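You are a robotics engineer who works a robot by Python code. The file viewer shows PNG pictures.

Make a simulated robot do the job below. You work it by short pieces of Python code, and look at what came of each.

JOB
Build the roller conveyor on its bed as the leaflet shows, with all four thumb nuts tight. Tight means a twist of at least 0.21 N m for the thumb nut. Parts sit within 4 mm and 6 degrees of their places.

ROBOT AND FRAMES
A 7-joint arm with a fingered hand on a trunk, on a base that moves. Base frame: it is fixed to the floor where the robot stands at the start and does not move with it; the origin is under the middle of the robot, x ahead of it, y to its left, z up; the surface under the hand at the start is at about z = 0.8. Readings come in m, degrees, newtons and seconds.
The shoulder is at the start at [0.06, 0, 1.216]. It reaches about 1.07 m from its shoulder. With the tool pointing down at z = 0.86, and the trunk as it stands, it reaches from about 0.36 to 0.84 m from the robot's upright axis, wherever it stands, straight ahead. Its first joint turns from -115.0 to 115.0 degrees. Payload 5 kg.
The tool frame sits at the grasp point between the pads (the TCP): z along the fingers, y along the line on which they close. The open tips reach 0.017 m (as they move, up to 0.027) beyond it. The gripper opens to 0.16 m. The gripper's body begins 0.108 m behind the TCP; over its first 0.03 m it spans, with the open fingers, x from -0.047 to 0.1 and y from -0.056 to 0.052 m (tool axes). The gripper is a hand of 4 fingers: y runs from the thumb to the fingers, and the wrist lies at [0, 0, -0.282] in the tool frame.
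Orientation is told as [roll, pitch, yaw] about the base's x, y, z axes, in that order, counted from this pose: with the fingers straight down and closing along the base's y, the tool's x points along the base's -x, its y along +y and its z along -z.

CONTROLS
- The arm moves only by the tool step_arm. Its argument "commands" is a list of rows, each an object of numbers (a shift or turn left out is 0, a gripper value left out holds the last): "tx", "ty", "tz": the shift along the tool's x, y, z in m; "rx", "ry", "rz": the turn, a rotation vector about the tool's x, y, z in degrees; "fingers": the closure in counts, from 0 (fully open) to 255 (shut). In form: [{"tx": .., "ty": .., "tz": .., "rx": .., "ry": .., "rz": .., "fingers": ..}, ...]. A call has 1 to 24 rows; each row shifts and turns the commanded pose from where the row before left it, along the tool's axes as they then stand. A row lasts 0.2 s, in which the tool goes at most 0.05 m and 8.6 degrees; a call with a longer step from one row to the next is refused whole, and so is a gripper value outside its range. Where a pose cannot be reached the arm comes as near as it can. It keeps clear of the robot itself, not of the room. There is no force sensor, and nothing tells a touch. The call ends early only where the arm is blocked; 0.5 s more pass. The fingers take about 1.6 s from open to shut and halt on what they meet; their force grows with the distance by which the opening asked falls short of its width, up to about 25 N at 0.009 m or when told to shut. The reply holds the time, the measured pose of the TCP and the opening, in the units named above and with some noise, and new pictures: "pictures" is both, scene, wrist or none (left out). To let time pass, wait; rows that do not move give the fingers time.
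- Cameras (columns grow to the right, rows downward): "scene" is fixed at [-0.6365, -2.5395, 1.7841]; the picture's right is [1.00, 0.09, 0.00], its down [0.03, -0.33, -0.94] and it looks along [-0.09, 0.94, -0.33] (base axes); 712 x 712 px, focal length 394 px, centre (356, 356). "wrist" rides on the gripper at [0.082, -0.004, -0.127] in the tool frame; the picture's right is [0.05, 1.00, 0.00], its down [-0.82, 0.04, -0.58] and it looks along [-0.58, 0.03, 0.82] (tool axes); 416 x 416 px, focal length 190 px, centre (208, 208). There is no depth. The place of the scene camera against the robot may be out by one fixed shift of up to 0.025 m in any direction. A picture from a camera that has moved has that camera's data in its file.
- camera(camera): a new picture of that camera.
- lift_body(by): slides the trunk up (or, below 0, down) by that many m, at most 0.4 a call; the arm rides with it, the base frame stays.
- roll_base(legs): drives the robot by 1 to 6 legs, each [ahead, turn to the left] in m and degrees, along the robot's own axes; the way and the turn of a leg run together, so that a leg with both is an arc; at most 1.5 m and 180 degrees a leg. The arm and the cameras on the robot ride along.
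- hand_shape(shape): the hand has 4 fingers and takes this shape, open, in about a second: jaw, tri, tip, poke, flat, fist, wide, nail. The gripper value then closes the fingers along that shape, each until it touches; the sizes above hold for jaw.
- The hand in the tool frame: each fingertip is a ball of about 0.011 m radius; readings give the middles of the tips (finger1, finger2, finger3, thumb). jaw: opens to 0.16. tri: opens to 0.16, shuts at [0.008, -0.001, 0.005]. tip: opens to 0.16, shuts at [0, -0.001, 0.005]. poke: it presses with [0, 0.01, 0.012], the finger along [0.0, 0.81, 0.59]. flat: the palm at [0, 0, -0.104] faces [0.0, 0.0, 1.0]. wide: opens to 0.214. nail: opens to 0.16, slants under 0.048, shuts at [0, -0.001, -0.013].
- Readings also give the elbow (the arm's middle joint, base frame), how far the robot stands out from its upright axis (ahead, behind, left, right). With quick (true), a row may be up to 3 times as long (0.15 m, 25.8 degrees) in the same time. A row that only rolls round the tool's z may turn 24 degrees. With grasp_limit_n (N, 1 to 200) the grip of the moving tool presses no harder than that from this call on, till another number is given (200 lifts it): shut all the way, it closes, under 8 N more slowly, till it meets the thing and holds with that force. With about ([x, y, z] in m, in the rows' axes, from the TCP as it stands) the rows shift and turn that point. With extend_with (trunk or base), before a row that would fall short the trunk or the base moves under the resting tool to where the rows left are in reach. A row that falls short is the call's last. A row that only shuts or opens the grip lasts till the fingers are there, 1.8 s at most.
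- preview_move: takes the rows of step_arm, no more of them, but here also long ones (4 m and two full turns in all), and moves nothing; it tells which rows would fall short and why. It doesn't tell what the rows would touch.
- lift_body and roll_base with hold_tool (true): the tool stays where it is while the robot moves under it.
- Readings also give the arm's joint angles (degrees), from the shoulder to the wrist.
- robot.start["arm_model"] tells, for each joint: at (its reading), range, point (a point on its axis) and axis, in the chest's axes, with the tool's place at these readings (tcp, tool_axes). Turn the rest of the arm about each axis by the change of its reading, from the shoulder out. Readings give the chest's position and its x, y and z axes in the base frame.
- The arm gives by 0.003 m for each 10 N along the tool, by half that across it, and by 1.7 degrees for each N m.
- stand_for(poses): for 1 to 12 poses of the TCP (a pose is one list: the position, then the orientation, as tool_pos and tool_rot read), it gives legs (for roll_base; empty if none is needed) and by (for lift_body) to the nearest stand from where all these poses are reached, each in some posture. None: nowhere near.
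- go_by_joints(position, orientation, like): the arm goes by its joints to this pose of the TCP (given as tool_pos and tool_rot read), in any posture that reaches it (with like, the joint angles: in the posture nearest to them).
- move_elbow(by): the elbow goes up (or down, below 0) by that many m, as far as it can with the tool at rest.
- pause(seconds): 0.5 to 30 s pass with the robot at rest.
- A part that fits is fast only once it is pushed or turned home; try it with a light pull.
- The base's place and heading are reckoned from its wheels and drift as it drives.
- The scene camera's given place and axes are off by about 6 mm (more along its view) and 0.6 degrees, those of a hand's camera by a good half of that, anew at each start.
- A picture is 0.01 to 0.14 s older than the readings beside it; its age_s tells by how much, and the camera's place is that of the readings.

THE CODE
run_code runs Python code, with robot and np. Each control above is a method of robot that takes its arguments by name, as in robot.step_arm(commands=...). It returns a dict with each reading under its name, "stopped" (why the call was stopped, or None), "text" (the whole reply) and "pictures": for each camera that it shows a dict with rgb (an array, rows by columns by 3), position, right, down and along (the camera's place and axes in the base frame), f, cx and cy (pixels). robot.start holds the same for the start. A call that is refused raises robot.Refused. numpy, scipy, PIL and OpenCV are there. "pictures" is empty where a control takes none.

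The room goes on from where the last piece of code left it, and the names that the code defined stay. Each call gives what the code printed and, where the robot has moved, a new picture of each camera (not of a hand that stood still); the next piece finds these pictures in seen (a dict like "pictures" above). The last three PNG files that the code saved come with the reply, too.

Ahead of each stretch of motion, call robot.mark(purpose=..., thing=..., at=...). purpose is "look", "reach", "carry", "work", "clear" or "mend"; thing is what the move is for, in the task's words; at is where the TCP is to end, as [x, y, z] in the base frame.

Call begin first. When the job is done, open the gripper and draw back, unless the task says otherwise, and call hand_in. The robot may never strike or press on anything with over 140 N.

Request:
begin()

```text
The code runs in /workdir/runs/start0.
clock: 0.0
tool_pos: [0.4818, -0.2418, 1.165]
tool_rot: [0.0, -0.1, 0.1]
opening: 0.1599
shape: jaw
fingertips: [[0.0304, 0.0902, 0.0067], [-0.0002, 0.0887, 0.0072], [-0.0304, 0.09, 0.0077], [-0.0005, -0.0918, 0.0041]]
joint angles: [22.5, 11.8, -8.4, 104.8, -19.0, 74.9, -142.5]
elbow: [0.1659, -0.0491, 1.5887]
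trunk travel left (down, up): [-0.825, 0.165]
robot x, y, heading: [0.001, 0.0, -0.2]
stands out: [0.549, 0.302, 0.345, 0.351]
chest position: [0.0004, 0.0009, 1.2176]
chest axes: [[1.0, 0.0, 0.0], [0.0, 1.0, 0.0], [0.0, 0.0, 1.0]]
at 0 s; pictures: scene, wrist
```

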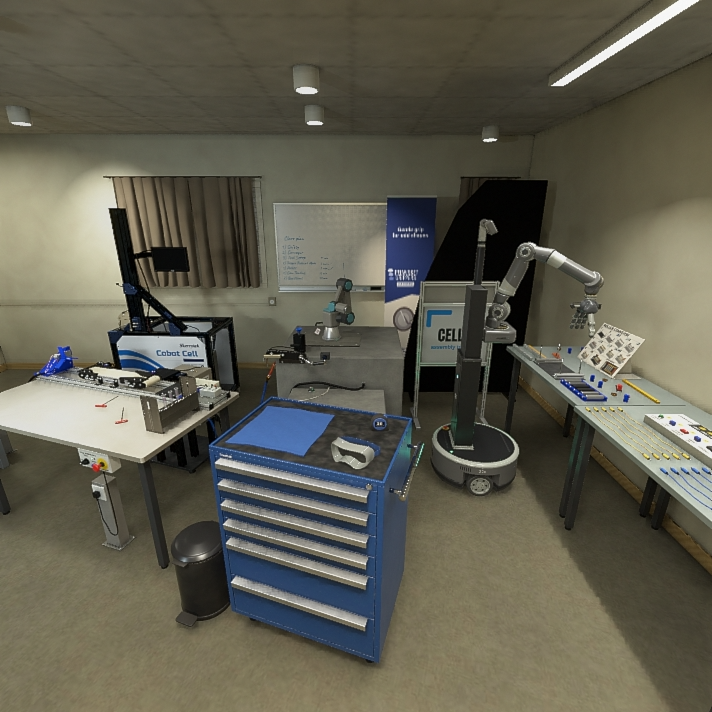

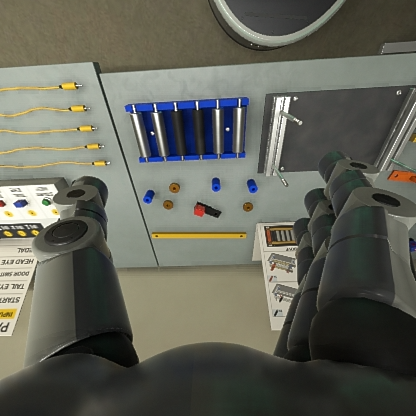

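```python
from PIL import Image
import json
st=robot.start
print(st.keys())
for k,v in st.items():
    if k not in('pictures','text'): print(k,v)
for c,p in st['pictures'].items():
    print(c,{k:v for k,v in p.items() if k!='rgb'})
def crop(p,box,s,name):
    im=Image.fromarray(p['rgb'] if isinstance(p,dict) else p).crop(box)
    im=im.resize((int(im.width*s),int(im.height*s)),Image.LANCZOS); im.save(name)
crop(st['pictures']['scene'],(490,290,712,450),5,'a.png')
crop(st['pictures']['wrist'],(0,0,416,416),3,'b.png')
```

```text
dict_keys(['stopped', 'text', 'clock', 'tool_pos', 'tool_rot', 'opening', 'shape', 'fingertips', 'joint angles', 'elbow', 'trunk travel left (down, up)', 'robot x, y, heading', 'stands out', 'chest position', 'chest axes', 'pictures', 'arm_model'])
stopped None
clock 0.0
tool_pos [0.4818, -0.2418, 1.165]
tool_rot [0.0, -0.1, 0.1]
opening 0.1599
shape jaw
fingertips [[0.0304, 0.0902, 0.0067], [-0.0002, 0.0887, 0.0072], [-0.0304, 0.09, 0.0077], [-0.0005, -0.0918, 0.0041]]
joint angles [22.5, 11.8, -8.4, 104.8, -19.0, 74.9, -142.5]
elbow [0.1659, -0.0491, 1.5887]
trunk travel left (down, up) [-0.825, 0.165]
robot x, y, heading [0.001, 0.0, -0.2]
stands out [0.549, 0.302, 0.345, 0.351]
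chest position [0.0004, 0.0009, 1.2176]
chest axes [[1.0, 0.0, 0.0], [0.0, 1.0, 0.0], [0.0, 0.0, 1.0]]
arm_model {'at': [22.49, 11.85, -8.38, 104.75, -19.05, 74.89, -142.5], 'range': [[-112.0, 112.0], [-18.0, 155.0], [-147.0, 147.0], [2.0, 147.0], [-164.0, 164.0], [-164.0, 164.0], [-172.0, 172.0]], 'point': [[0.06, 0.0, -0.0999], [0.06, 0.0, 0.0001], [0.082, -0.0091, 0.1137], [0.1665, -0.0503, 0.3707], [0.2782, -0.1174, 0.35], [0.4821, -0.2426, 0.2309], [0.4821, -0.2426, 0.1609]], 'axis': [[0.0, 0.0, -1.0], [0.3826, 0.9239, 0.0], [0.1896, -0.0785, 0.9787], [0.5102, 0.8595, -0.0299], [0.7629, -0.4684, -0.4456], [0.687, 0.527, -0.5002], [0.0001, -0.0002, -1.0]], 'slides': [False, False, False, False, False, False, False], 'tcp': [0.4821, -0.2426, -0.0508], 'tool_axes': [[-1.0, 0.0001, -0.0001], [0.0001, 1.0, -0.0002], [0.0001, -0.0002, -1.0]]}
scene {'position': array([-0.6365, -2.5395,  1.7841]), 'right': array([0.9959, 0.091 , 0.    ]), 'down': array([ 0.0299, -0.327 , -0.9446]), 'along': array([-0.086 ,  0.9406, -0.3284]), 'f': 394.2, 'cx': 356.0, 'cy': 356.0, 'age_s': 0.09}
wrist {'position': array([ 0.4001, -0.2468,  1.2929]), 'right': array([-5.240e-02,  9.987e-01,  8.000e-04]), 'down': array([0.8159, 0.0424, 0.5766]), 'along': array([ 0.5758,  0.0308, -0.8171]), 'f': 190.4, 'cx': 208.0, 'cy': 208.0, 'age_s': 0.037}
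at 0 s; pictures: a.png, b.png
```

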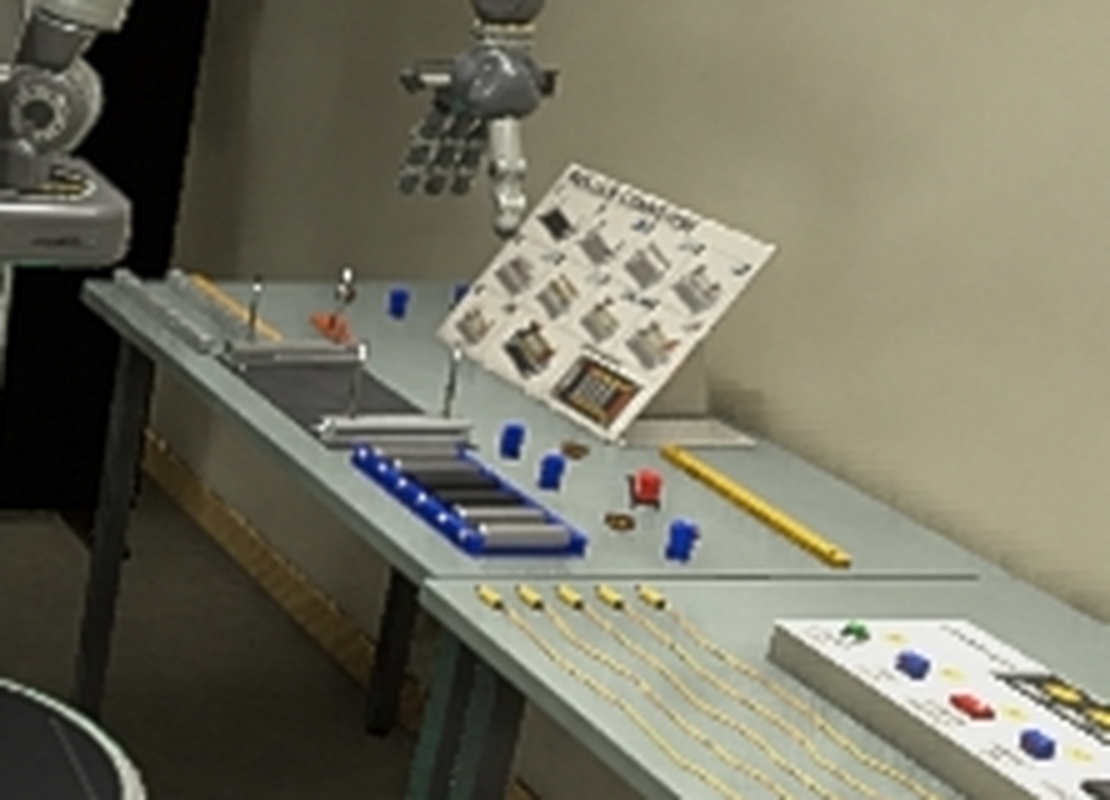

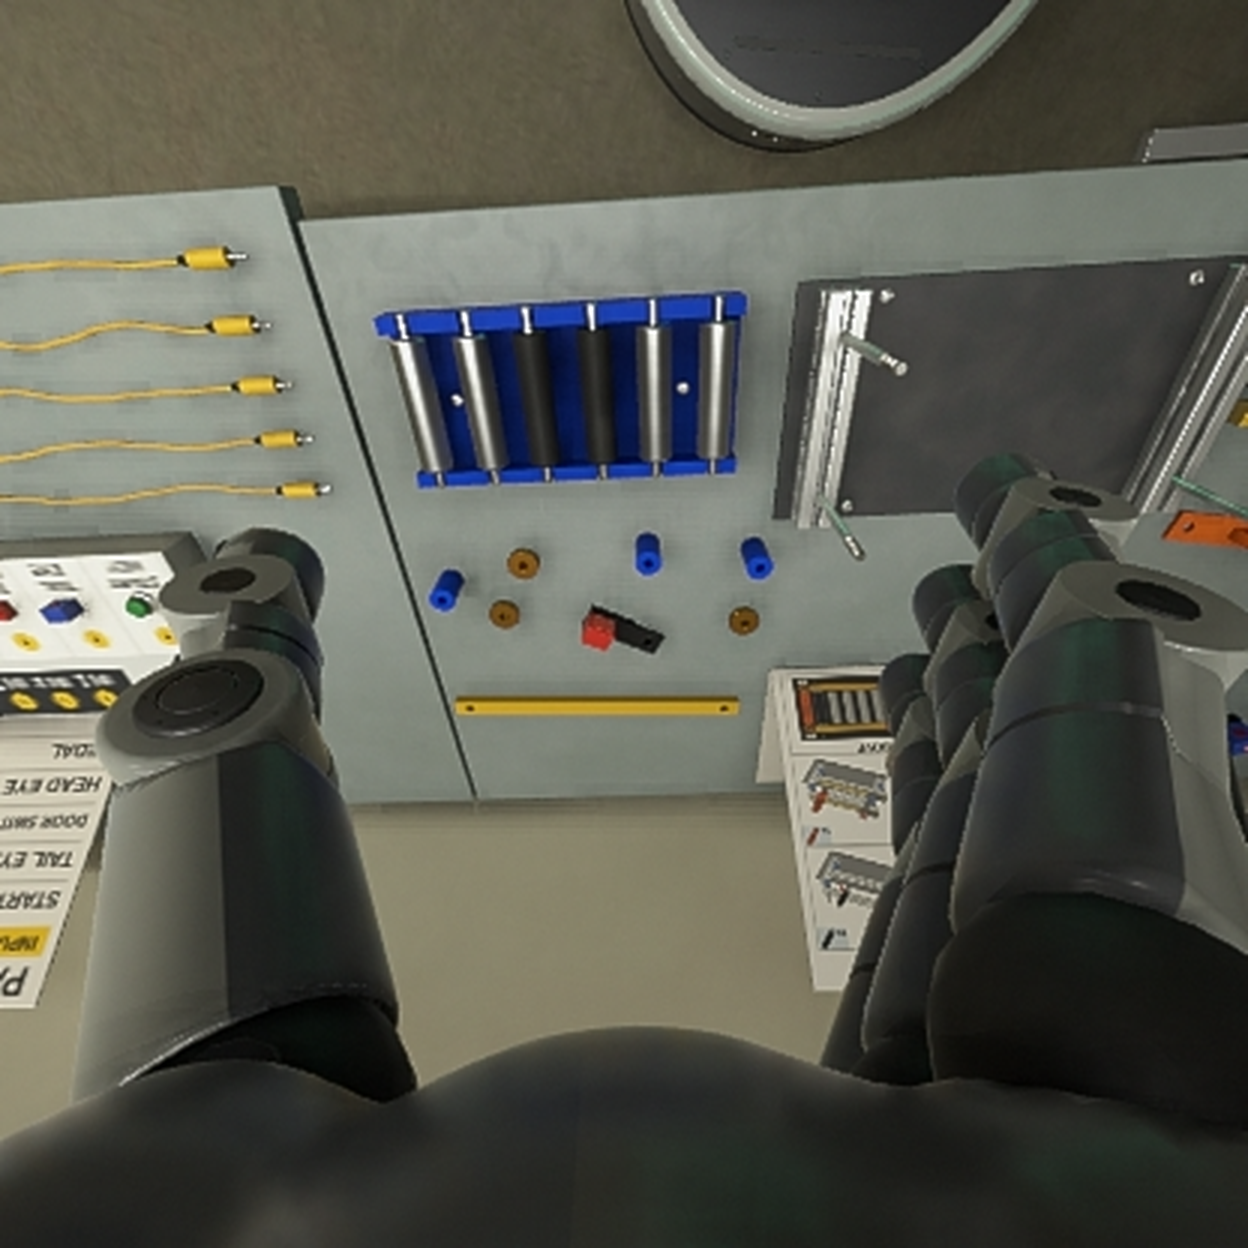

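```python
from scipy.spatial.transform import Rotation as Rot, Slerp
import cv2
np.set_printoptions(precision=4,suppress=True,linewidth=150)
R0=np.diag([-1.,1,-1])
def RM(rpy): return Rot.from_euler('xyz',rpy,degrees=True).as_matrix()@R0
def RPY(R): return Rot.from_matrix(R@R0.T).as_euler('xyz',degrees=True)
def ray(p,u,v):
    d=p['along']+p['right']*(u-p['cx'])/p['f']+p['down']*(v-p['cy'])/p['f']
    return d/np.linalg.norm(d)
def bp(p,u,v,z=0.8):
    d=ray(p,u,v); t=(z-p['position'][2])/d[2]; return p['position']+t*d
def proj(p,X):
    d=np.asarray(X,float)-p['position']; a=d@p['along']
    return np.stack([p['cx']+p['f']*(d@p['right'])/a,p['cy']+p['f']*(d@p['down'])/a],-1)
def tri(obs):
    A=np.zeros((3,3));b=np.zeros(3)
    for p,u,v in obs:
        d=ray(p,u,v);M=np.eye(3)-np.outer(d,d);A+=M;b+=M@p['position']
    X=np.linalg.solve(A,b)
    return X,[np.round(proj(p,X)-[u,v],1).tolist() for p,u,v in obs]
W0=st['pictures']['wrist'];S0=st['pictures']['scene']
for n,(u,v) in dict(bedc1=(800,283),bedc2=(775,518),tray1=(378,318),tray2=(745,295),tray3=(737,470),tray4=(420,485),yel1=(457,707),yel2=(738,707),sp1=(450,580),sp2=(648,545),sp3=(753,548),n1=(523,563),n2=(503,614),n3=(743,620),leaf=(770,670),edge1=(300,222),edge2=(1240,160),back=(475,798)).items():
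    print(n,bp(W0,u/3,v/3))
S=lambda x,y:(490+x/5,290+y/5)
print(tri([(W0,770/3,670/3),(S0,*S(612,443))]))
print(tri([(W0,815/3,990/3),(S0,*S(776,245))]))
for n,xy in dict(l_bl=(437,333),l_br=(612,443),far1=(82,283),far2=(460,283),bar=(195,278),bar2=(280,340),rail=(120,272),rail2=(205,350),or_=(330,330),sp=(398,315),yel1=(665,450),yel2=(848,563)).items():
    print(n,bp(S0,*S(*xy)))
```

```text
bedc1 [ 0.4309 -0.1138  0.8   ]
bedc2 [ 0.6191 -0.0937  0.8   ]
tray1 [ 0.4707 -0.4315  0.8   ]
tray2 [ 0.4407 -0.1533  0.8   ]
tray3 [ 0.5752 -0.1368  0.8   ]
tray4 [ 0.6039 -0.4198  0.8   ]
yel1 [ 0.877  -0.4182  0.8   ]
yel2 [ 0.8599 -0.0879  0.8   ]
sp1 [ 0.7026 -0.4051  0.8   ]
sp2 [ 0.6533 -0.21    0.8   ]
sp3 [ 0.6513 -0.1085  0.8   ]
n1 [ 0.6794 -0.3311  0.8   ]
n2 [ 0.7412 -0.3549  0.8   ]
n3 [ 0.7358 -0.1036  0.8   ]
leaf [ 0.8019 -0.0616  0.8   ]
edge1 [ 0.4127 -0.4747  0.8   ]
edge2 [0.345  0.1651 0.8   ]
back [ 1.0438 -0.4133  0.8   ]
(array([ 0.7831, -0.0696,  0.8215]), [[0.1, -0.3], [0.2, -0.0]])
(array([ 0.9254, -0.0569,  1.0806]), [[0.3, 2.2], [-0.4, 0.7]])
l_bl [0.7759 0.4179 0.8   ]
l_br [ 0.813  -0.0158  0.8   ]
far1 [0.307  0.6235 0.8   ]
far2 [0.9215 0.6797 0.8   ]
bar [0.4993 0.6681 0.8   ]
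bar2 [0.5277 0.3633 0.8   ]
rail [0.3859 0.6907 0.8   ]
rail2 [0.4013 0.3072 0.8   ]
or_ [0.6199 0.4175 0.8   ]
sp [0.7526 0.5009 0.8   ]
yel1 [ 0.869  -0.0345  0.8   ]
yel2 [ 0.8943 -0.3658  0.8   ]
at 0 s; pictures: none, as the robot has not moved
```

```python
import time,pickle
class G: pass
g=G()
g.p=np.array([0.482,-0.2418,1.165]); g.R=RM([0,0,0]); g.f=0; g.last=st
PICS={}
def rows_for(wps,p=None,R=None,f=None):
    """wps: list of dict(p,R,f,v,w); returns rows, end pose"""
    p=g.p.copy() if p is None else p; R=g.R.copy() if R is None else R; f=g.f if f is None else f
    rows=[]
    for w in wps:
        p1=np.array(w.get('p',p),float); R1=w.get('R',R); f1=w.get('f',f)
        v=w.get('v',0.045); wv=w.get('w',8.0)
        rv=Rot.from_matrix(R.T@R1).as_rotvec(degrees=True)
        n=max(1,int(np.ceil(np.linalg.norm(p1-p)/v-1e-6)),int(np.ceil(np.linalg.norm(rv)/wv-1e-6)),w.get('n',1))
        dp=(p1-p)/n; dR=Rot.from_rotvec(rv/n,degrees=True).as_matrix(); f0=f
        for i in range(n):
            t=R.T@dp
            r=dict(tx=float(t[0]),ty=float(t[1]),tz=float(t[2]),rx=float(rv[0]/n),ry=float(rv[1]/n),rz=float(rv[2]/n))
            if f1!=f0: r['fingers']=float(round(f0+(f1-f0)*(i+1)/n,1))
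            rows.append(r); p=p+dp; R=R@dR
        f=f1
    return rows,p,R,f
def show(r):
    print('t',r['clock'],'pos',r['tool_pos'],'rot',r['tool_rot'],'open',r['opening'],'stop',r['stopped'],'| err mm',np.round((np.array(r['tool_pos'])-g.p)*1000,1),'deg',np.round(Rot.from_matrix(RM(r['tool_rot'])@g.R.T).as_rotvec(degrees=True),1),'J',r['joint angles'])
def go(*wps,pic=None,quiet=False,**kw):
    rows,p,R,f=rows_for(wps)
    for i in range(0,len(rows),24):
        a=dict(kw)
        if pic and i+24>=len(rows): a['pictures']=pic
        r=robot.step_arm(commands=rows[i:i+24],**a); g.last=r
        if r['stopped']:
            print('STOPPED',r['text']); g.p=np.array(r['tool_pos']); g.R=RM(r['tool_rot']); g.f=f
            raise RuntimeError('stopped')
    g.p,g.R,g.f=p,R,f
    if not quiet: show(r)
    return r
def prev(*wps):
    rows,p,R,f=rows_for([dict(w,v=w.get('pv',0.15),w=30) for w in wps])
    r=robot.preview_move(commands=rows); print(r['text']); return r
def snap(name=None,cam='wrist',n=4):
    ps=[robot.camera(camera=cam)['pictures'][cam] for i in range(n)]
    p=dict(ps[-1]); p['rgb']=np.clip(np.mean([q['rgb'].astype(float) for q in ps],0)+.5,0,255).astype(np.uint8)
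    for k in('position','right','down','along'): p[k]=np.mean([q[k] for q in ps],0)
    p['cmd']=(g.p.copy(),g.R.copy())
    if name: PICS[name]=p
    return p
prev(dict(p=[0.52,0.13,1.16],R=RM([0,-5,0])),dict(p=[0.70,0.14,1.10],R=RM([0,-48,0])))
robot.mark(purpose='look',thing='leaflet',at=[0.70,0.14,1.10])
r=go(dict(p=[0.52,0.13,1.16],R=RM([0,-5,0])))
p=snap('w1'); crop(p,(0,0,416,416),3,'a.png')
print({k:v for k,v in p.items() if k!='rgb'})
```

```text
every row is in reach
fingertips at the last pose, as now bent (base frame): [[0.685, 0.229, 1.073], [0.705, 0.229, 1.095], [0.725, 0.229, 1.118], [0.703, 0.047, 1.097]]
t 2.3 pos [0.521, 0.1305, 1.1615] rot [-0.3, -5.0, 0.2] open 0.1599 stop None | err mm [1.  0.5 1.5] deg [-0.3 -0.   0.2] J [-6.0, 7.9, 11.7, 110.6, -22.4, 66.9, -88.8]
{'position': array([0.4281, 0.1256, 1.281 ]), 'right': array([-0.0524,  0.9986, -0.0114]), 'down': array([0.7612, 0.0473, 0.6468]), 'along': array([ 0.6464,  0.0252, -0.7626]), 'f': 190.4, 'cx': 208.0, 'cy': 208.0, 'age_s': 0.03, 'cmd': (array([0.52, 0.13, 1.16]), array([[-0.9962,  0.    ,  0.0872],
       [ 0.    ,  1.    ,  0.    ],
       [-0.0872,  0.    , -0.9962]]))}
at 2 s; pictures: scene, wrist, a.png
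```

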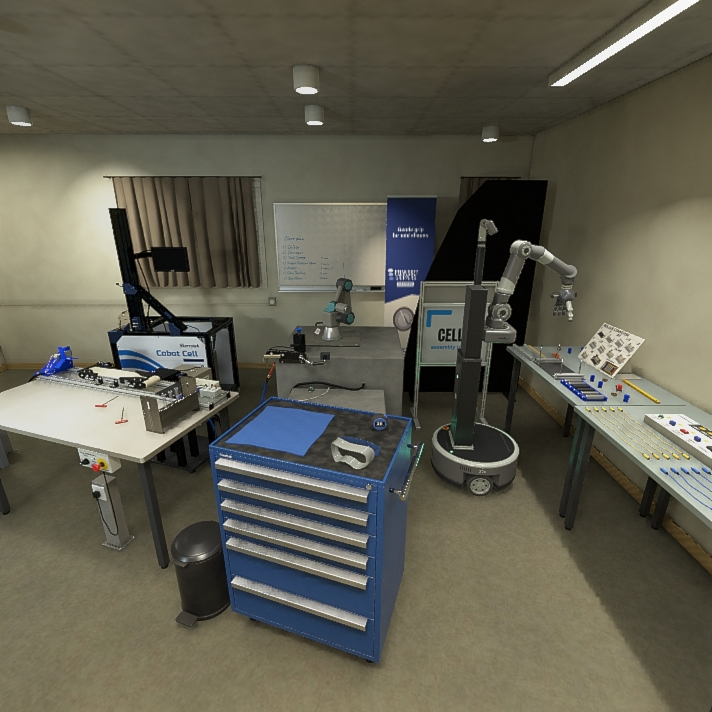

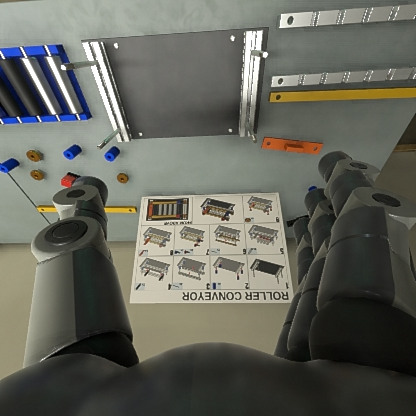

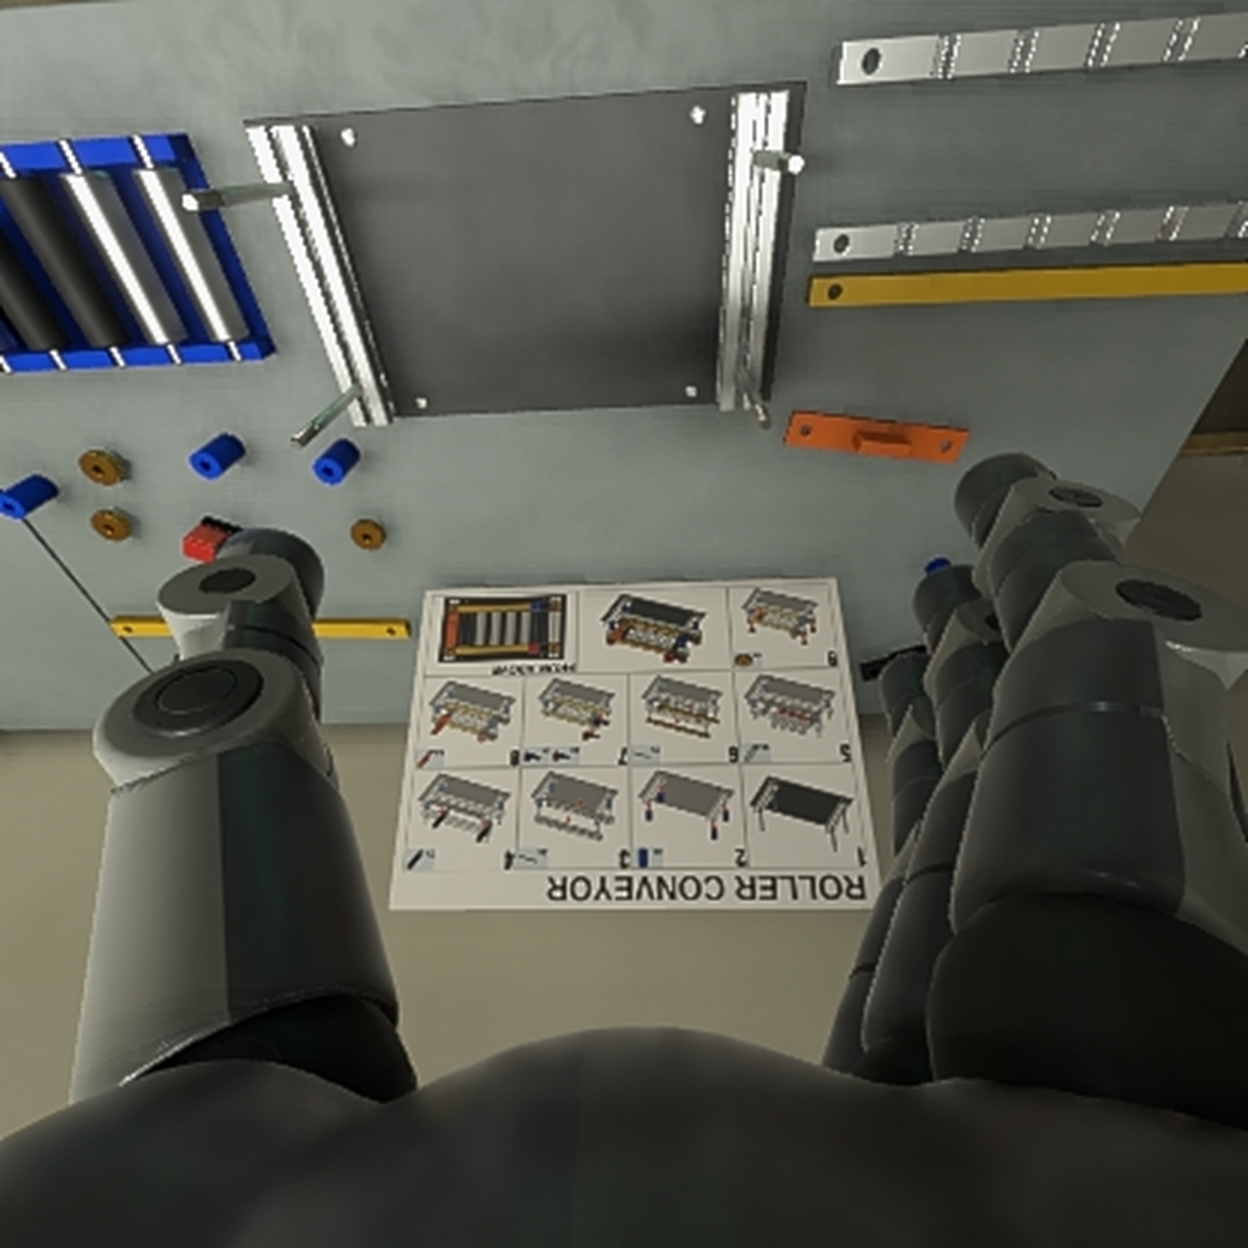

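```python
W1=PICS['w1']
BR,e=tri([(W0,770/3,670/3),(S0,*S(612,443)),(W1,425/3,590/3)]);print(BR,e)
TR,e=tri([(W0,815/3,990/3),(S0,*S(776,245)),(W1,389/3,910/3)]);print(TR,e)
BL,e=tri([(S0,*S(437,333)),(W1,836/3,578/3)]);print(BL,e)
TL,e=tri([(S0,*S(574,165)),(W1,880/3,908/3)]);print(TL,e)
for n,a,b in [('stud NR top',(900,368),(190,201)),('stud FR top',(857,553),(298,440)),('stud NR base',(845,338),(288,189)),('stud FR base',(828,506),(357,394)),('screw',(886,295),(348,136)),('screw',(847,505),(421,402)),('screw',(1197,277),(698,114)),('nut',(743,620),(368,535)),('nut',(523,563),(100,466)),('yelhole',(723,708),(393,631)),('sp',(760,567),(328,470))]:
    print(n,tri([(W0,a[0]/3,a[1]/3),(W1,b[0]/3,b[1]/3)]))
```

```text
[ 0.7869 -0.0653  0.8182] [[1.0, -0.0], [0.4, 0.2], [-0.7, -0.2]]
[ 0.9317 -0.0503  1.0761] [[1.8, 1.4], [-0.2, 1.1], [-1.3, 1.4]]
[0.7417 0.3439 0.8251] [[0.2, -0.0], [0.1, -0.4]]
[0.8856 0.352  1.0793] [[-0.1, 0.3], [0.1, 0.9]]
stud NR top (array([ 0.4611, -0.0855,  0.9422]), [[-0.1, 0.4], [-0.1, -0.6]])
stud FR top (array([ 0.5814, -0.0737,  0.9377]), [[-0.0, 0.1], [-0.0, -0.1]])
stud NR base (array([ 0.4613, -0.085 ,  0.8412]), [[-0.2, 0.6], [-0.1, -0.8]])
stud FR base (array([ 0.5823, -0.0686,  0.8523]), [[0.0, -0.3], [0.0, 0.3]])
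screw (array([ 0.435 , -0.0525,  0.8122]), [[-0.1, 0.4], [-0.1, -0.5]])
screw (array([ 0.5984, -0.0356,  0.8127]), [[-0.1, 0.3], [-0.0, -0.3]])
screw (array([0.4128, 0.1646, 0.816 ]), [[-0.5, 0.8], [0.2, -1.0]])
nut (array([ 0.7268, -0.1077,  0.8145]), [[-0.0, 0.2], [0.0, -0.3]])
nut (array([ 0.6716, -0.3288,  0.8131]), [[-0.0, -0.1], [-0.0, 0.1]])
yelhole (array([ 0.8489, -0.1095,  0.8145]), [[-0.0, 0.0], [-0.0, -0.0]])
sp (array([ 0.6475, -0.1112,  0.8444]), [[-0.0, 0.1], [-0.0, -0.1]])
at 2 s; pictures: none, as the robot has not moved
```

```python
LU=(BR-BL+TR-TL)/2; LV=(TL-BL+TR-BR)/2; LW=np.linalg.norm(LU); LH=np.linalg.norm(LV); LU/=LW; LV/=LH; LV=LV-LU*(LU@LV); LV/=np.linalg.norm(LV); LN=np.cross(LU,LV)
LO=(BL+BR+TL+TR)/4-LU*LW/2-LV*LH/2
print(LW,LH,LU,LV,LN)
def lookpose(u,v,D,pitch):
    X=LO+LU*u+LV*v; R=RM([0,pitch,6]); 
    P=X-(D-0.127)*R[:,2]-0.082*R[:,0]
    tips=[P+R@np.array(t) for t in [[0.05,0.1,0.02],[-0.05,0.1,0.02],[0,-0.1,0.02]]]
    print(P,'tip clear',[round(float((t-LO)@LN),3) for t in tips],'cam',P+R@[0.082,0,-0.127])
    return dict(p=P,R=R)
def rect(p,s=3200,box=None):
    u0,u1,v0,v1=box or (-0.005,LW+0.005,-0.005,LH+0.005)
    us=np.arange(u0,u1,1/s);vs=np.arange(v1,v0,-1/s)
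    X=LO+us[None,:,None]*LU+vs[:,None,None]*LV
    uv=proj(p,X).astype(np.float32)-0.5
    return cv2.remap(p['rgb'],uv[...,0],uv[...,1],cv2.INTER_LANCZOS4)
A=lookpose(LW/2,0.195,0.225,-52);B=lookpose(LW/2,0.115,0.215,-50);C=lookpose(LW/2,0.04,0.2,-46)
prev(A,B,C)
robot.mark(purpose='look',thing='leaflet',at=A['p'].tolist())
go(A); p=snap('LA',n=6); Image.fromarray(rect(p,3600)).save('a.png')
```

```text
0.40827680759181345 0.2942096324664797 [ 0.1118 -0.9937 -0.0122] [0.4902 0.0444 0.8705] [-0.8644 -0.1033  0.4921]
[0.8333 0.1444 1.1163] tip clear [0.071, 0.056, 0.066] cam [0.6836 0.1287 1.1299]
[0.8061 0.1421 1.0411] tip clear [0.06, 0.042, 0.053] cam [0.6569 0.1264 1.0599]
[0.7884 0.1408 0.9661] tip clear [0.042, 0.017, 0.032] cam [0.6409 0.1253 0.9954]
every row is in reach
fingertips at the last pose, as now bent (base frame): [[0.763, 0.228, 0.941], [0.784, 0.23, 0.962], [0.804, 0.232, 0.984], [0.801, 0.049, 0.964]]
t 4.5 pos [0.8329, 0.1443, 1.1179] rot [0.0, -52.3, 6.3] open 0.1599 stop None | err mm [-0.4 -0.1  1.6] deg [ 0.  -0.3  0.3] J [-24.7, 33.8, -16.3, 98.2, -29.7, -3.9, -48.4]
at 5 s; pictures: scene, wrist, a.png
```

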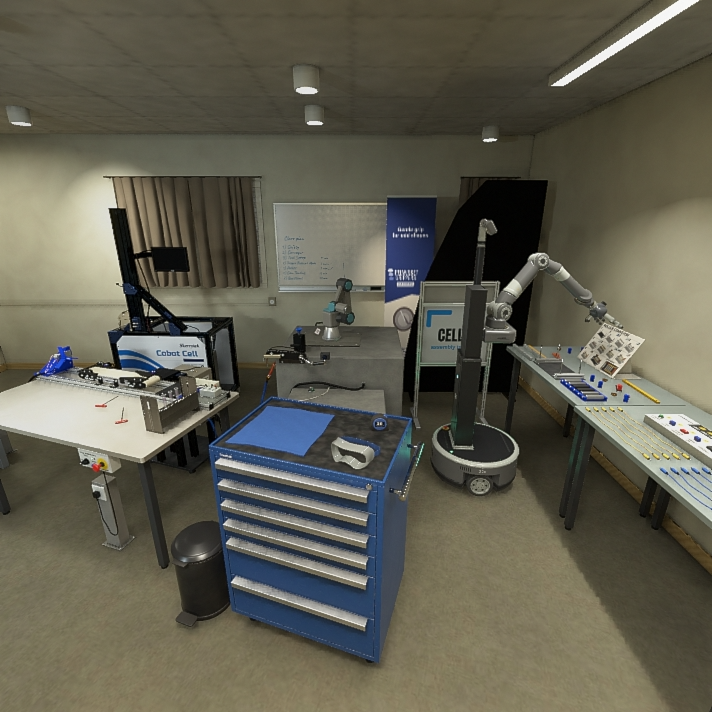

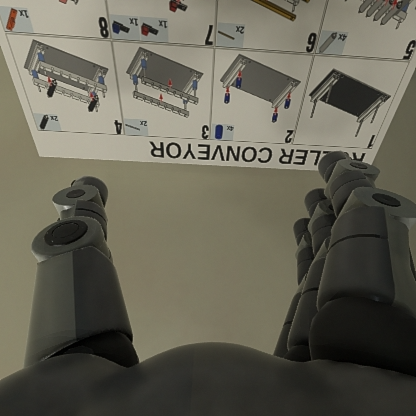

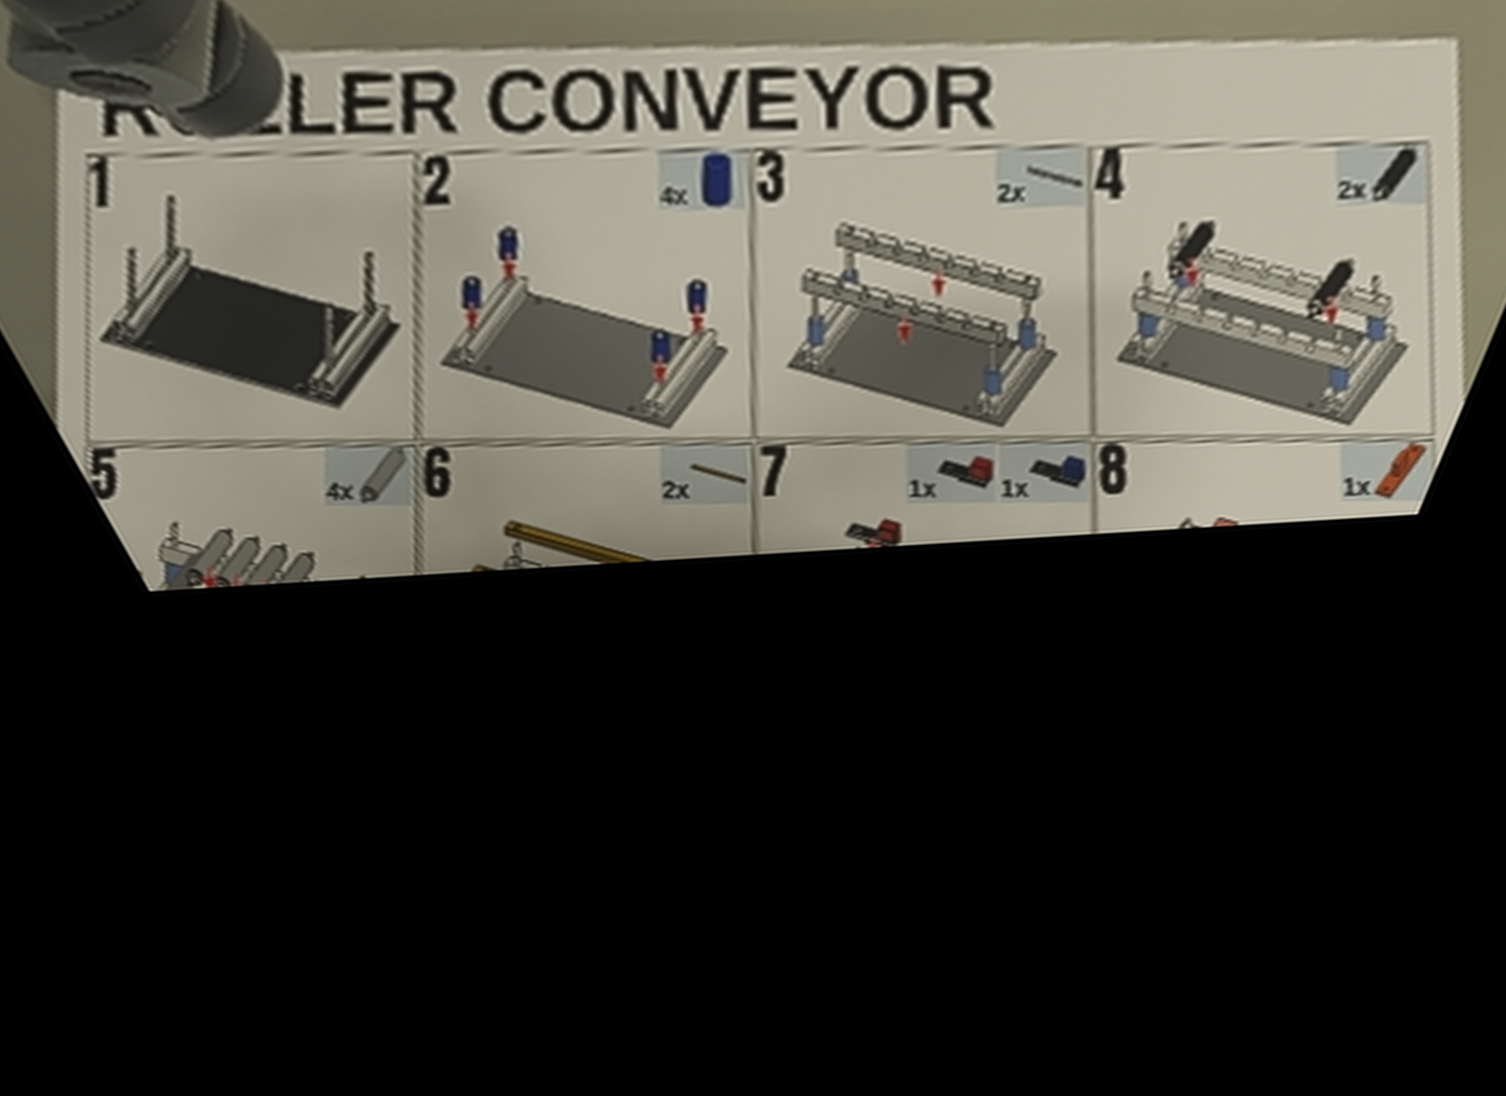

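```python
B=lookpose(LW/2,0.108,0.218,-50);C=lookpose(LW/2+0.02,0.035,0.205,-47)
robot.mark(purpose='look',thing='leaflet',at=C['p'].tolist())
go(B); p=snap('LB',n=6); Image.fromarray(rect(p,3800,(-0.005,LW+.005,0.05,0.2))).save('a.png')
go(C); p=snap('LC',n=6); Image.fromarray(rect(p,3800,(-0.005,LW+.005,-0.015,0.13))).save('b.png')
```

```text
[0.8004 0.1416 1.0369] tip clear [0.063, 0.044, 0.056] cam [0.6512 0.1259 1.0558]
[0.7826 0.1201 0.965 ] tip clear [0.048, 0.024, 0.038] cam [0.6346 0.1046 0.9917]
t 5.4 pos [0.8031, 0.1412, 1.0357] rot [0.2, -50.3, 5.8] open 0.1599 stop None | err mm [ 2.7 -0.4 -1.2] deg [ 0.2 -0.3 -0. ] J [-32.6, 40.1, -25.5, 104.3, -20.8, -14.8, -45.6]
t 6.2 pos [0.7841, 0.1192, 0.9654] rot [0.1, -47.5, 5.8] open 0.1599 stop None | err mm [ 1.5 -0.9  0.4] deg [ 0.1 -0.5 -0.1] J [-29.8, 45.5, -23.8, 106.5, -16.3, -20.8, -47.4]
at 6 s; pictures: scene, wrist, a.png, b.png
```

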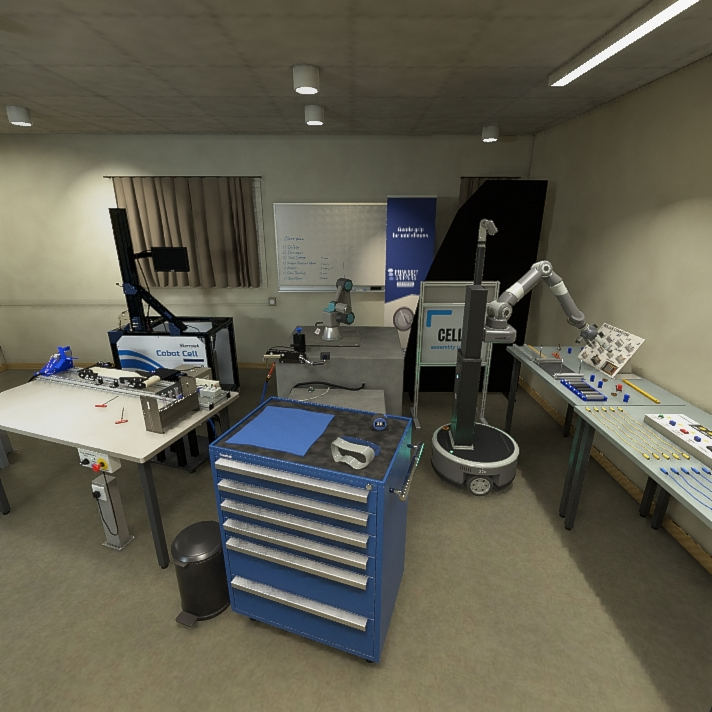

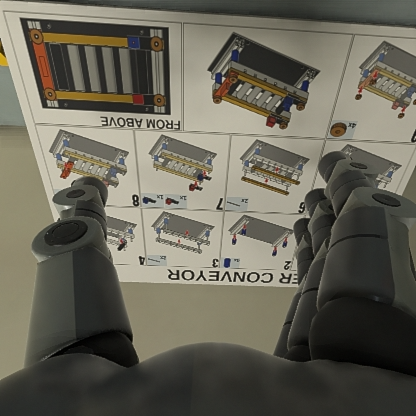

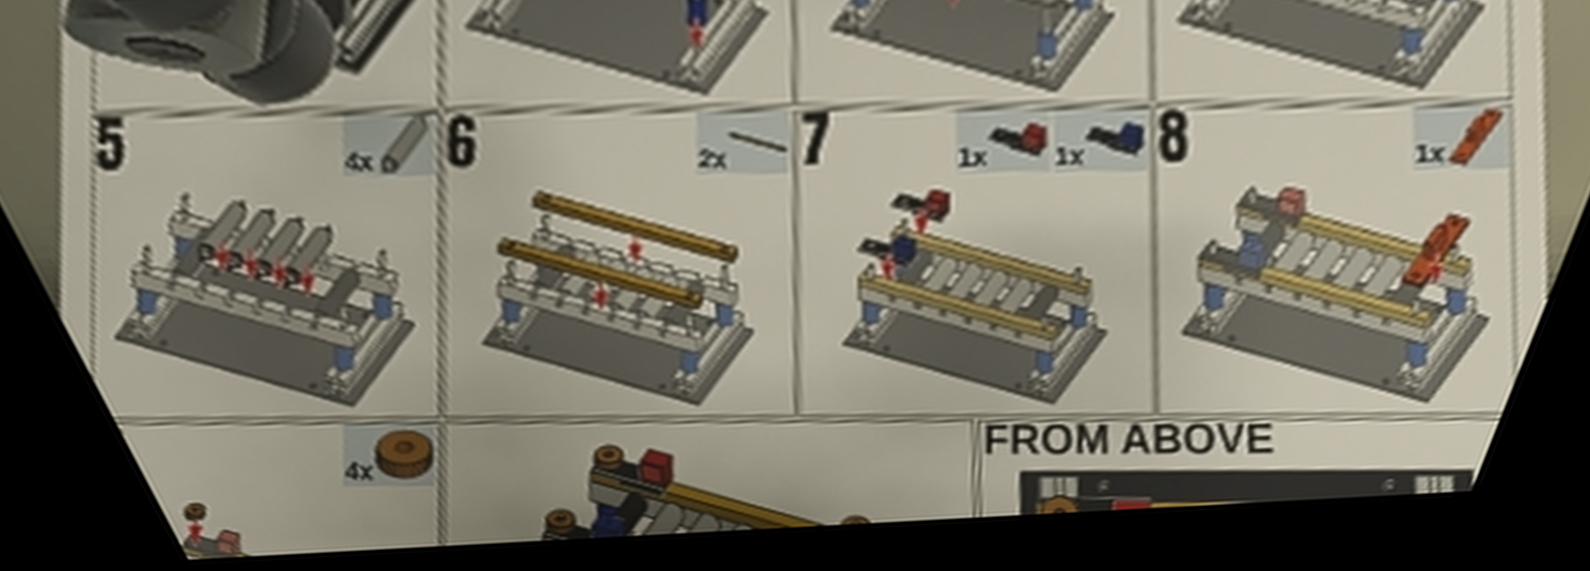

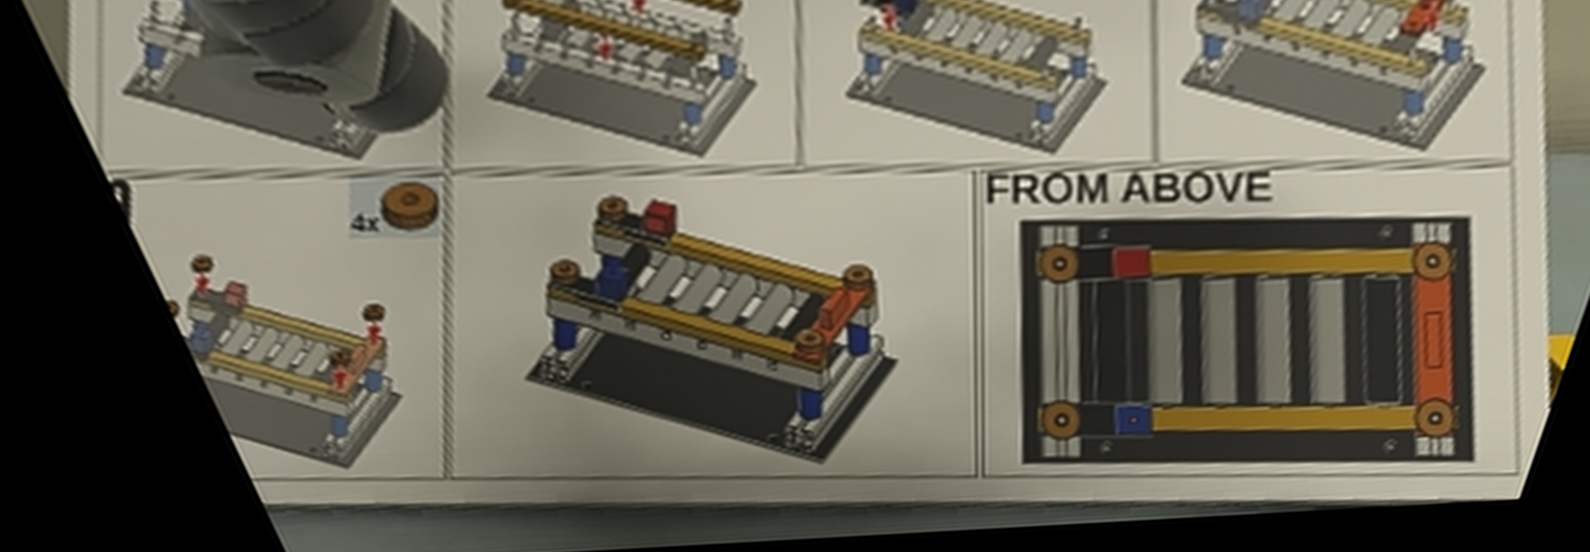

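```python
p=snap('LC',n=16)
Image.fromarray(rect(p,9500,(0.25,0.40,0.0,0.088))).save('a.png')
Image.fromarray(rect(p,10000,(0.12,0.245,0.0,0.088))).save('b.png')
Image.fromarray(rect(PICS['LB'],7500,(0.2,0.4,0.085,0.175))).save('c.png')
```

```text
at 6 s; pictures: a.png, b.png, c.png
```

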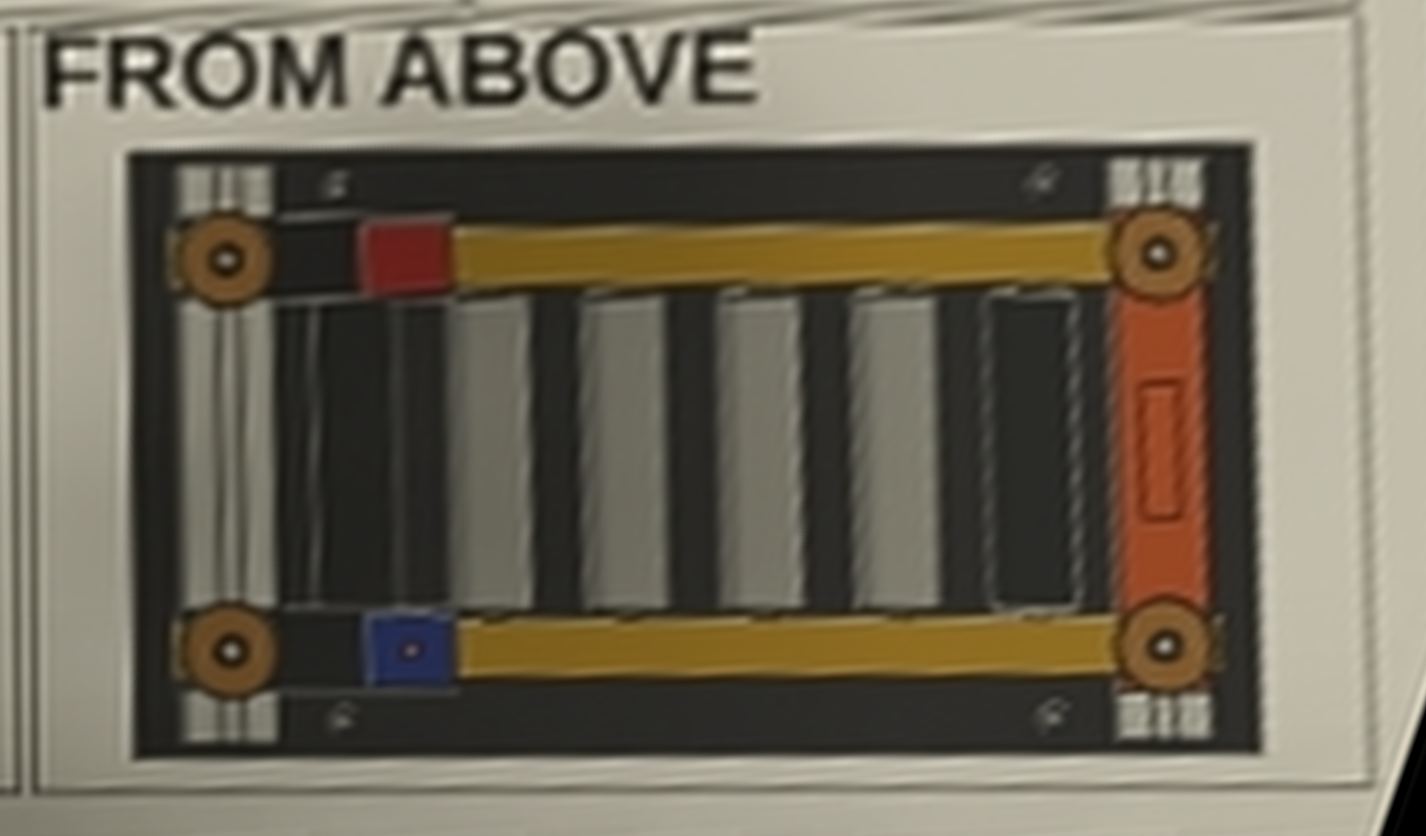

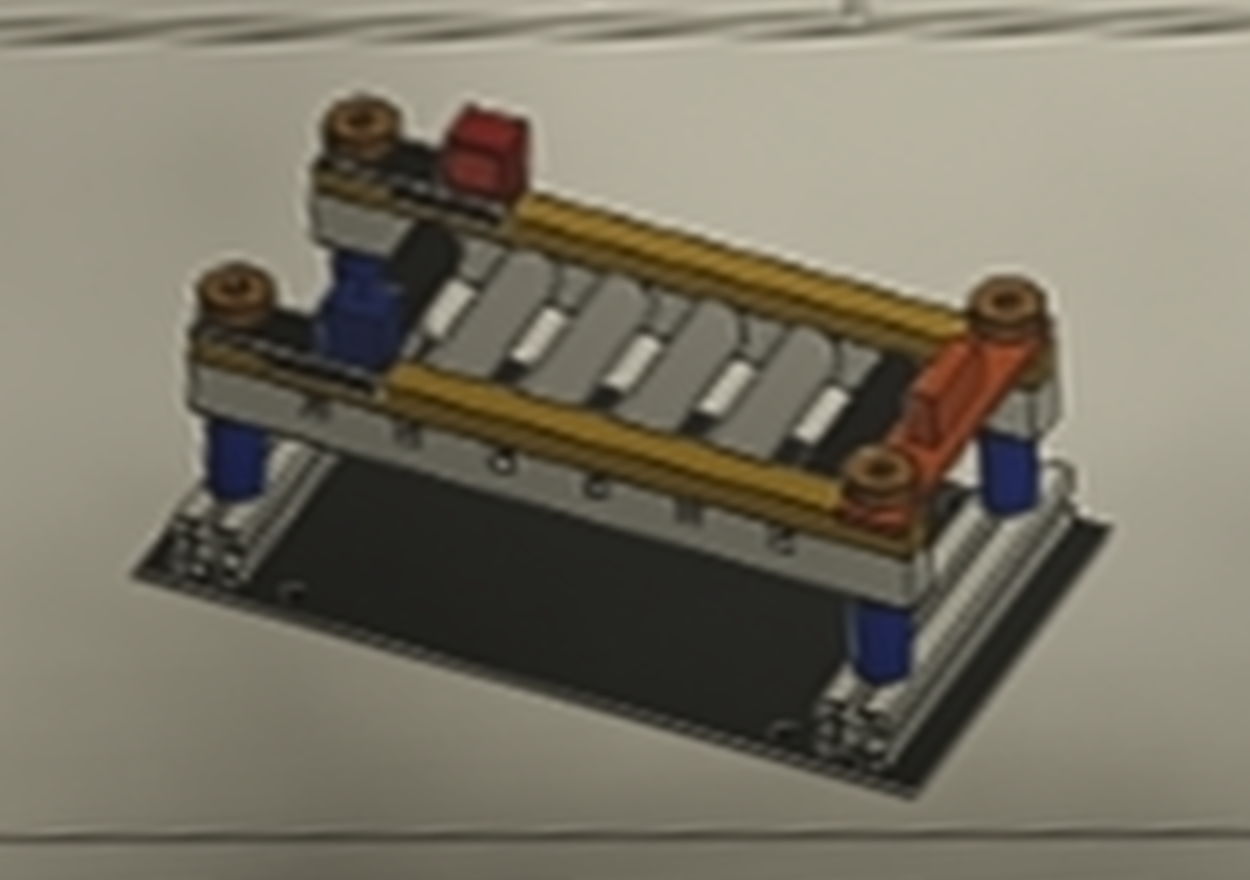

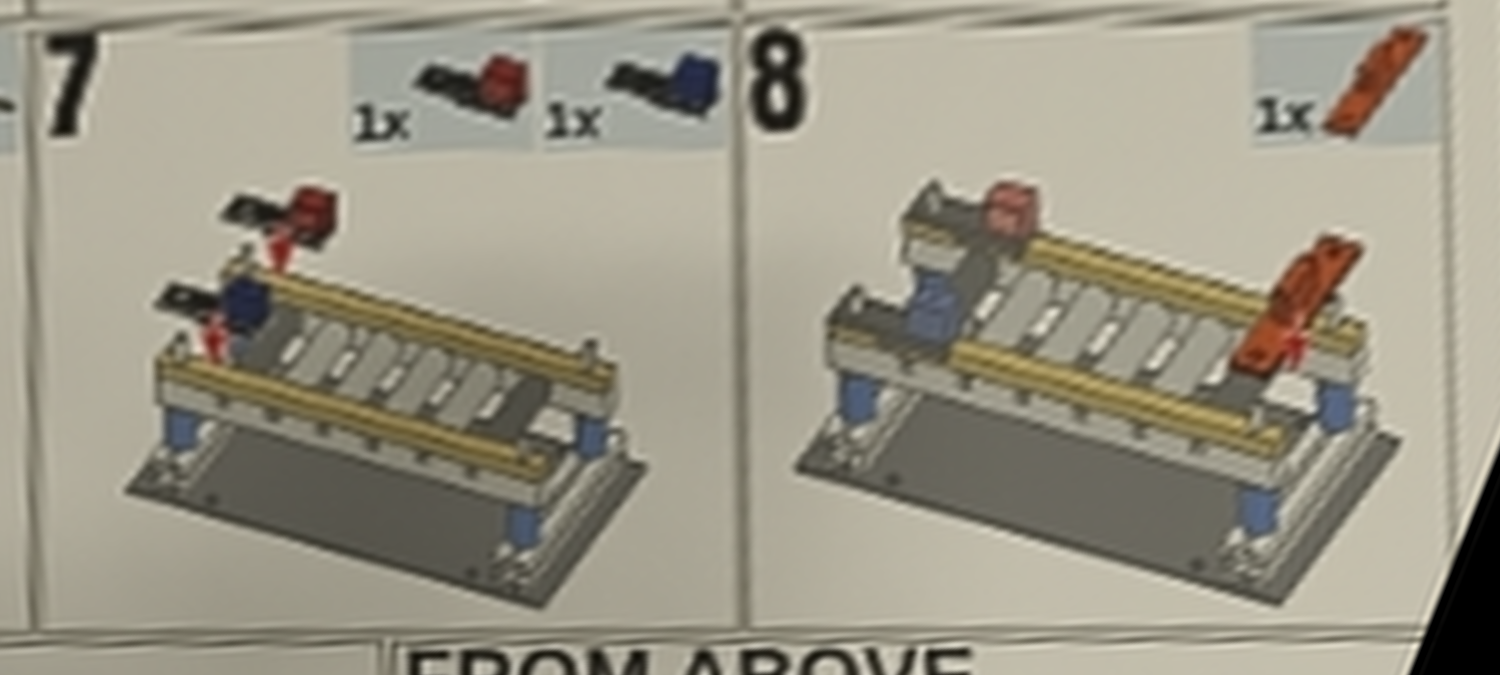

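```python
rs=[robot.camera(camera='wrist') for i in range(20)]
print(rs[0]['text']); print(rs[0].keys())
for k in('position','right','down','along'):
    a=np.array([r['pictures']['wrist'][k] for r in rs]); print(k,a.mean(0),a.std(0))
if 'tool_pos' in rs[0]:
    print(np.std([r['tool_pos'] for r in rs],0),np.std([r['tool_rot'] for r in rs],0))
def top(p,z,box,s=2000,grid=0.05):
    # view from above as the robot sees it: up = +x, left = +y
    x0,x1,y0,y1=box
    xs=x1-(np.arange(int((x1-x0)*s))+.5)/s; ys=y1-(np.arange(int((y1-y0)*s))+.5)/s
    X=np.stack(np.broadcast_arrays(xs[:,None],ys[None,:],z),-1)
    uv=proj(p,X).astype(np.float32)-0.5
    im=cv2.remap(p['rgb'],uv[...,0],uv[...,1],cv2.INTER_CUBIC)
    im[((X-p['position'])@p['along'])<=0]=0
    if grid:
        for x in np.arange(np.ceil(x0/grid)*grid,x1,grid):
            r=int((x1-x)*s); cv2.line(im,(0,r),(12,r),(255,0,0),1); cv2.putText(im,'%.3g'%x,(14,r+4),0,0.45,(255,255,0),1)
        for y in np.arange(np.ceil(y0/grid)*grid,y1,grid):
            c=int((y1-y)*s); cv2.line(im,(c,0),(c,12),(255,0,0),1); cv2.putText(im,'%.3g'%round(y,4),(c-18,26),0,0.45,(255,255,0),1)
    return im
Image.fromarray(top(W0,0.81,(0.35,0.95,-0.5,0.25))).save('a.png')
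Image.fromarray(top(W1,0.81,(0.3,0.95,-0.2,0.7),1700)).save('b.png')
```

```text
taken
dict_keys(['stopped', 'text', 'taken', 'pictures'])
position [0.6369 0.0988 0.9915] [0. 0. 0.]
right [-0.1376  0.9898 -0.0382] [0. 0. 0.]
down [0.1221 0.0551 0.991 ] [0. 0. 0.]
along [ 0.983   0.1316 -0.1285] [0. 0. 0.]
at 6 s; pictures: a.png, b.png
```

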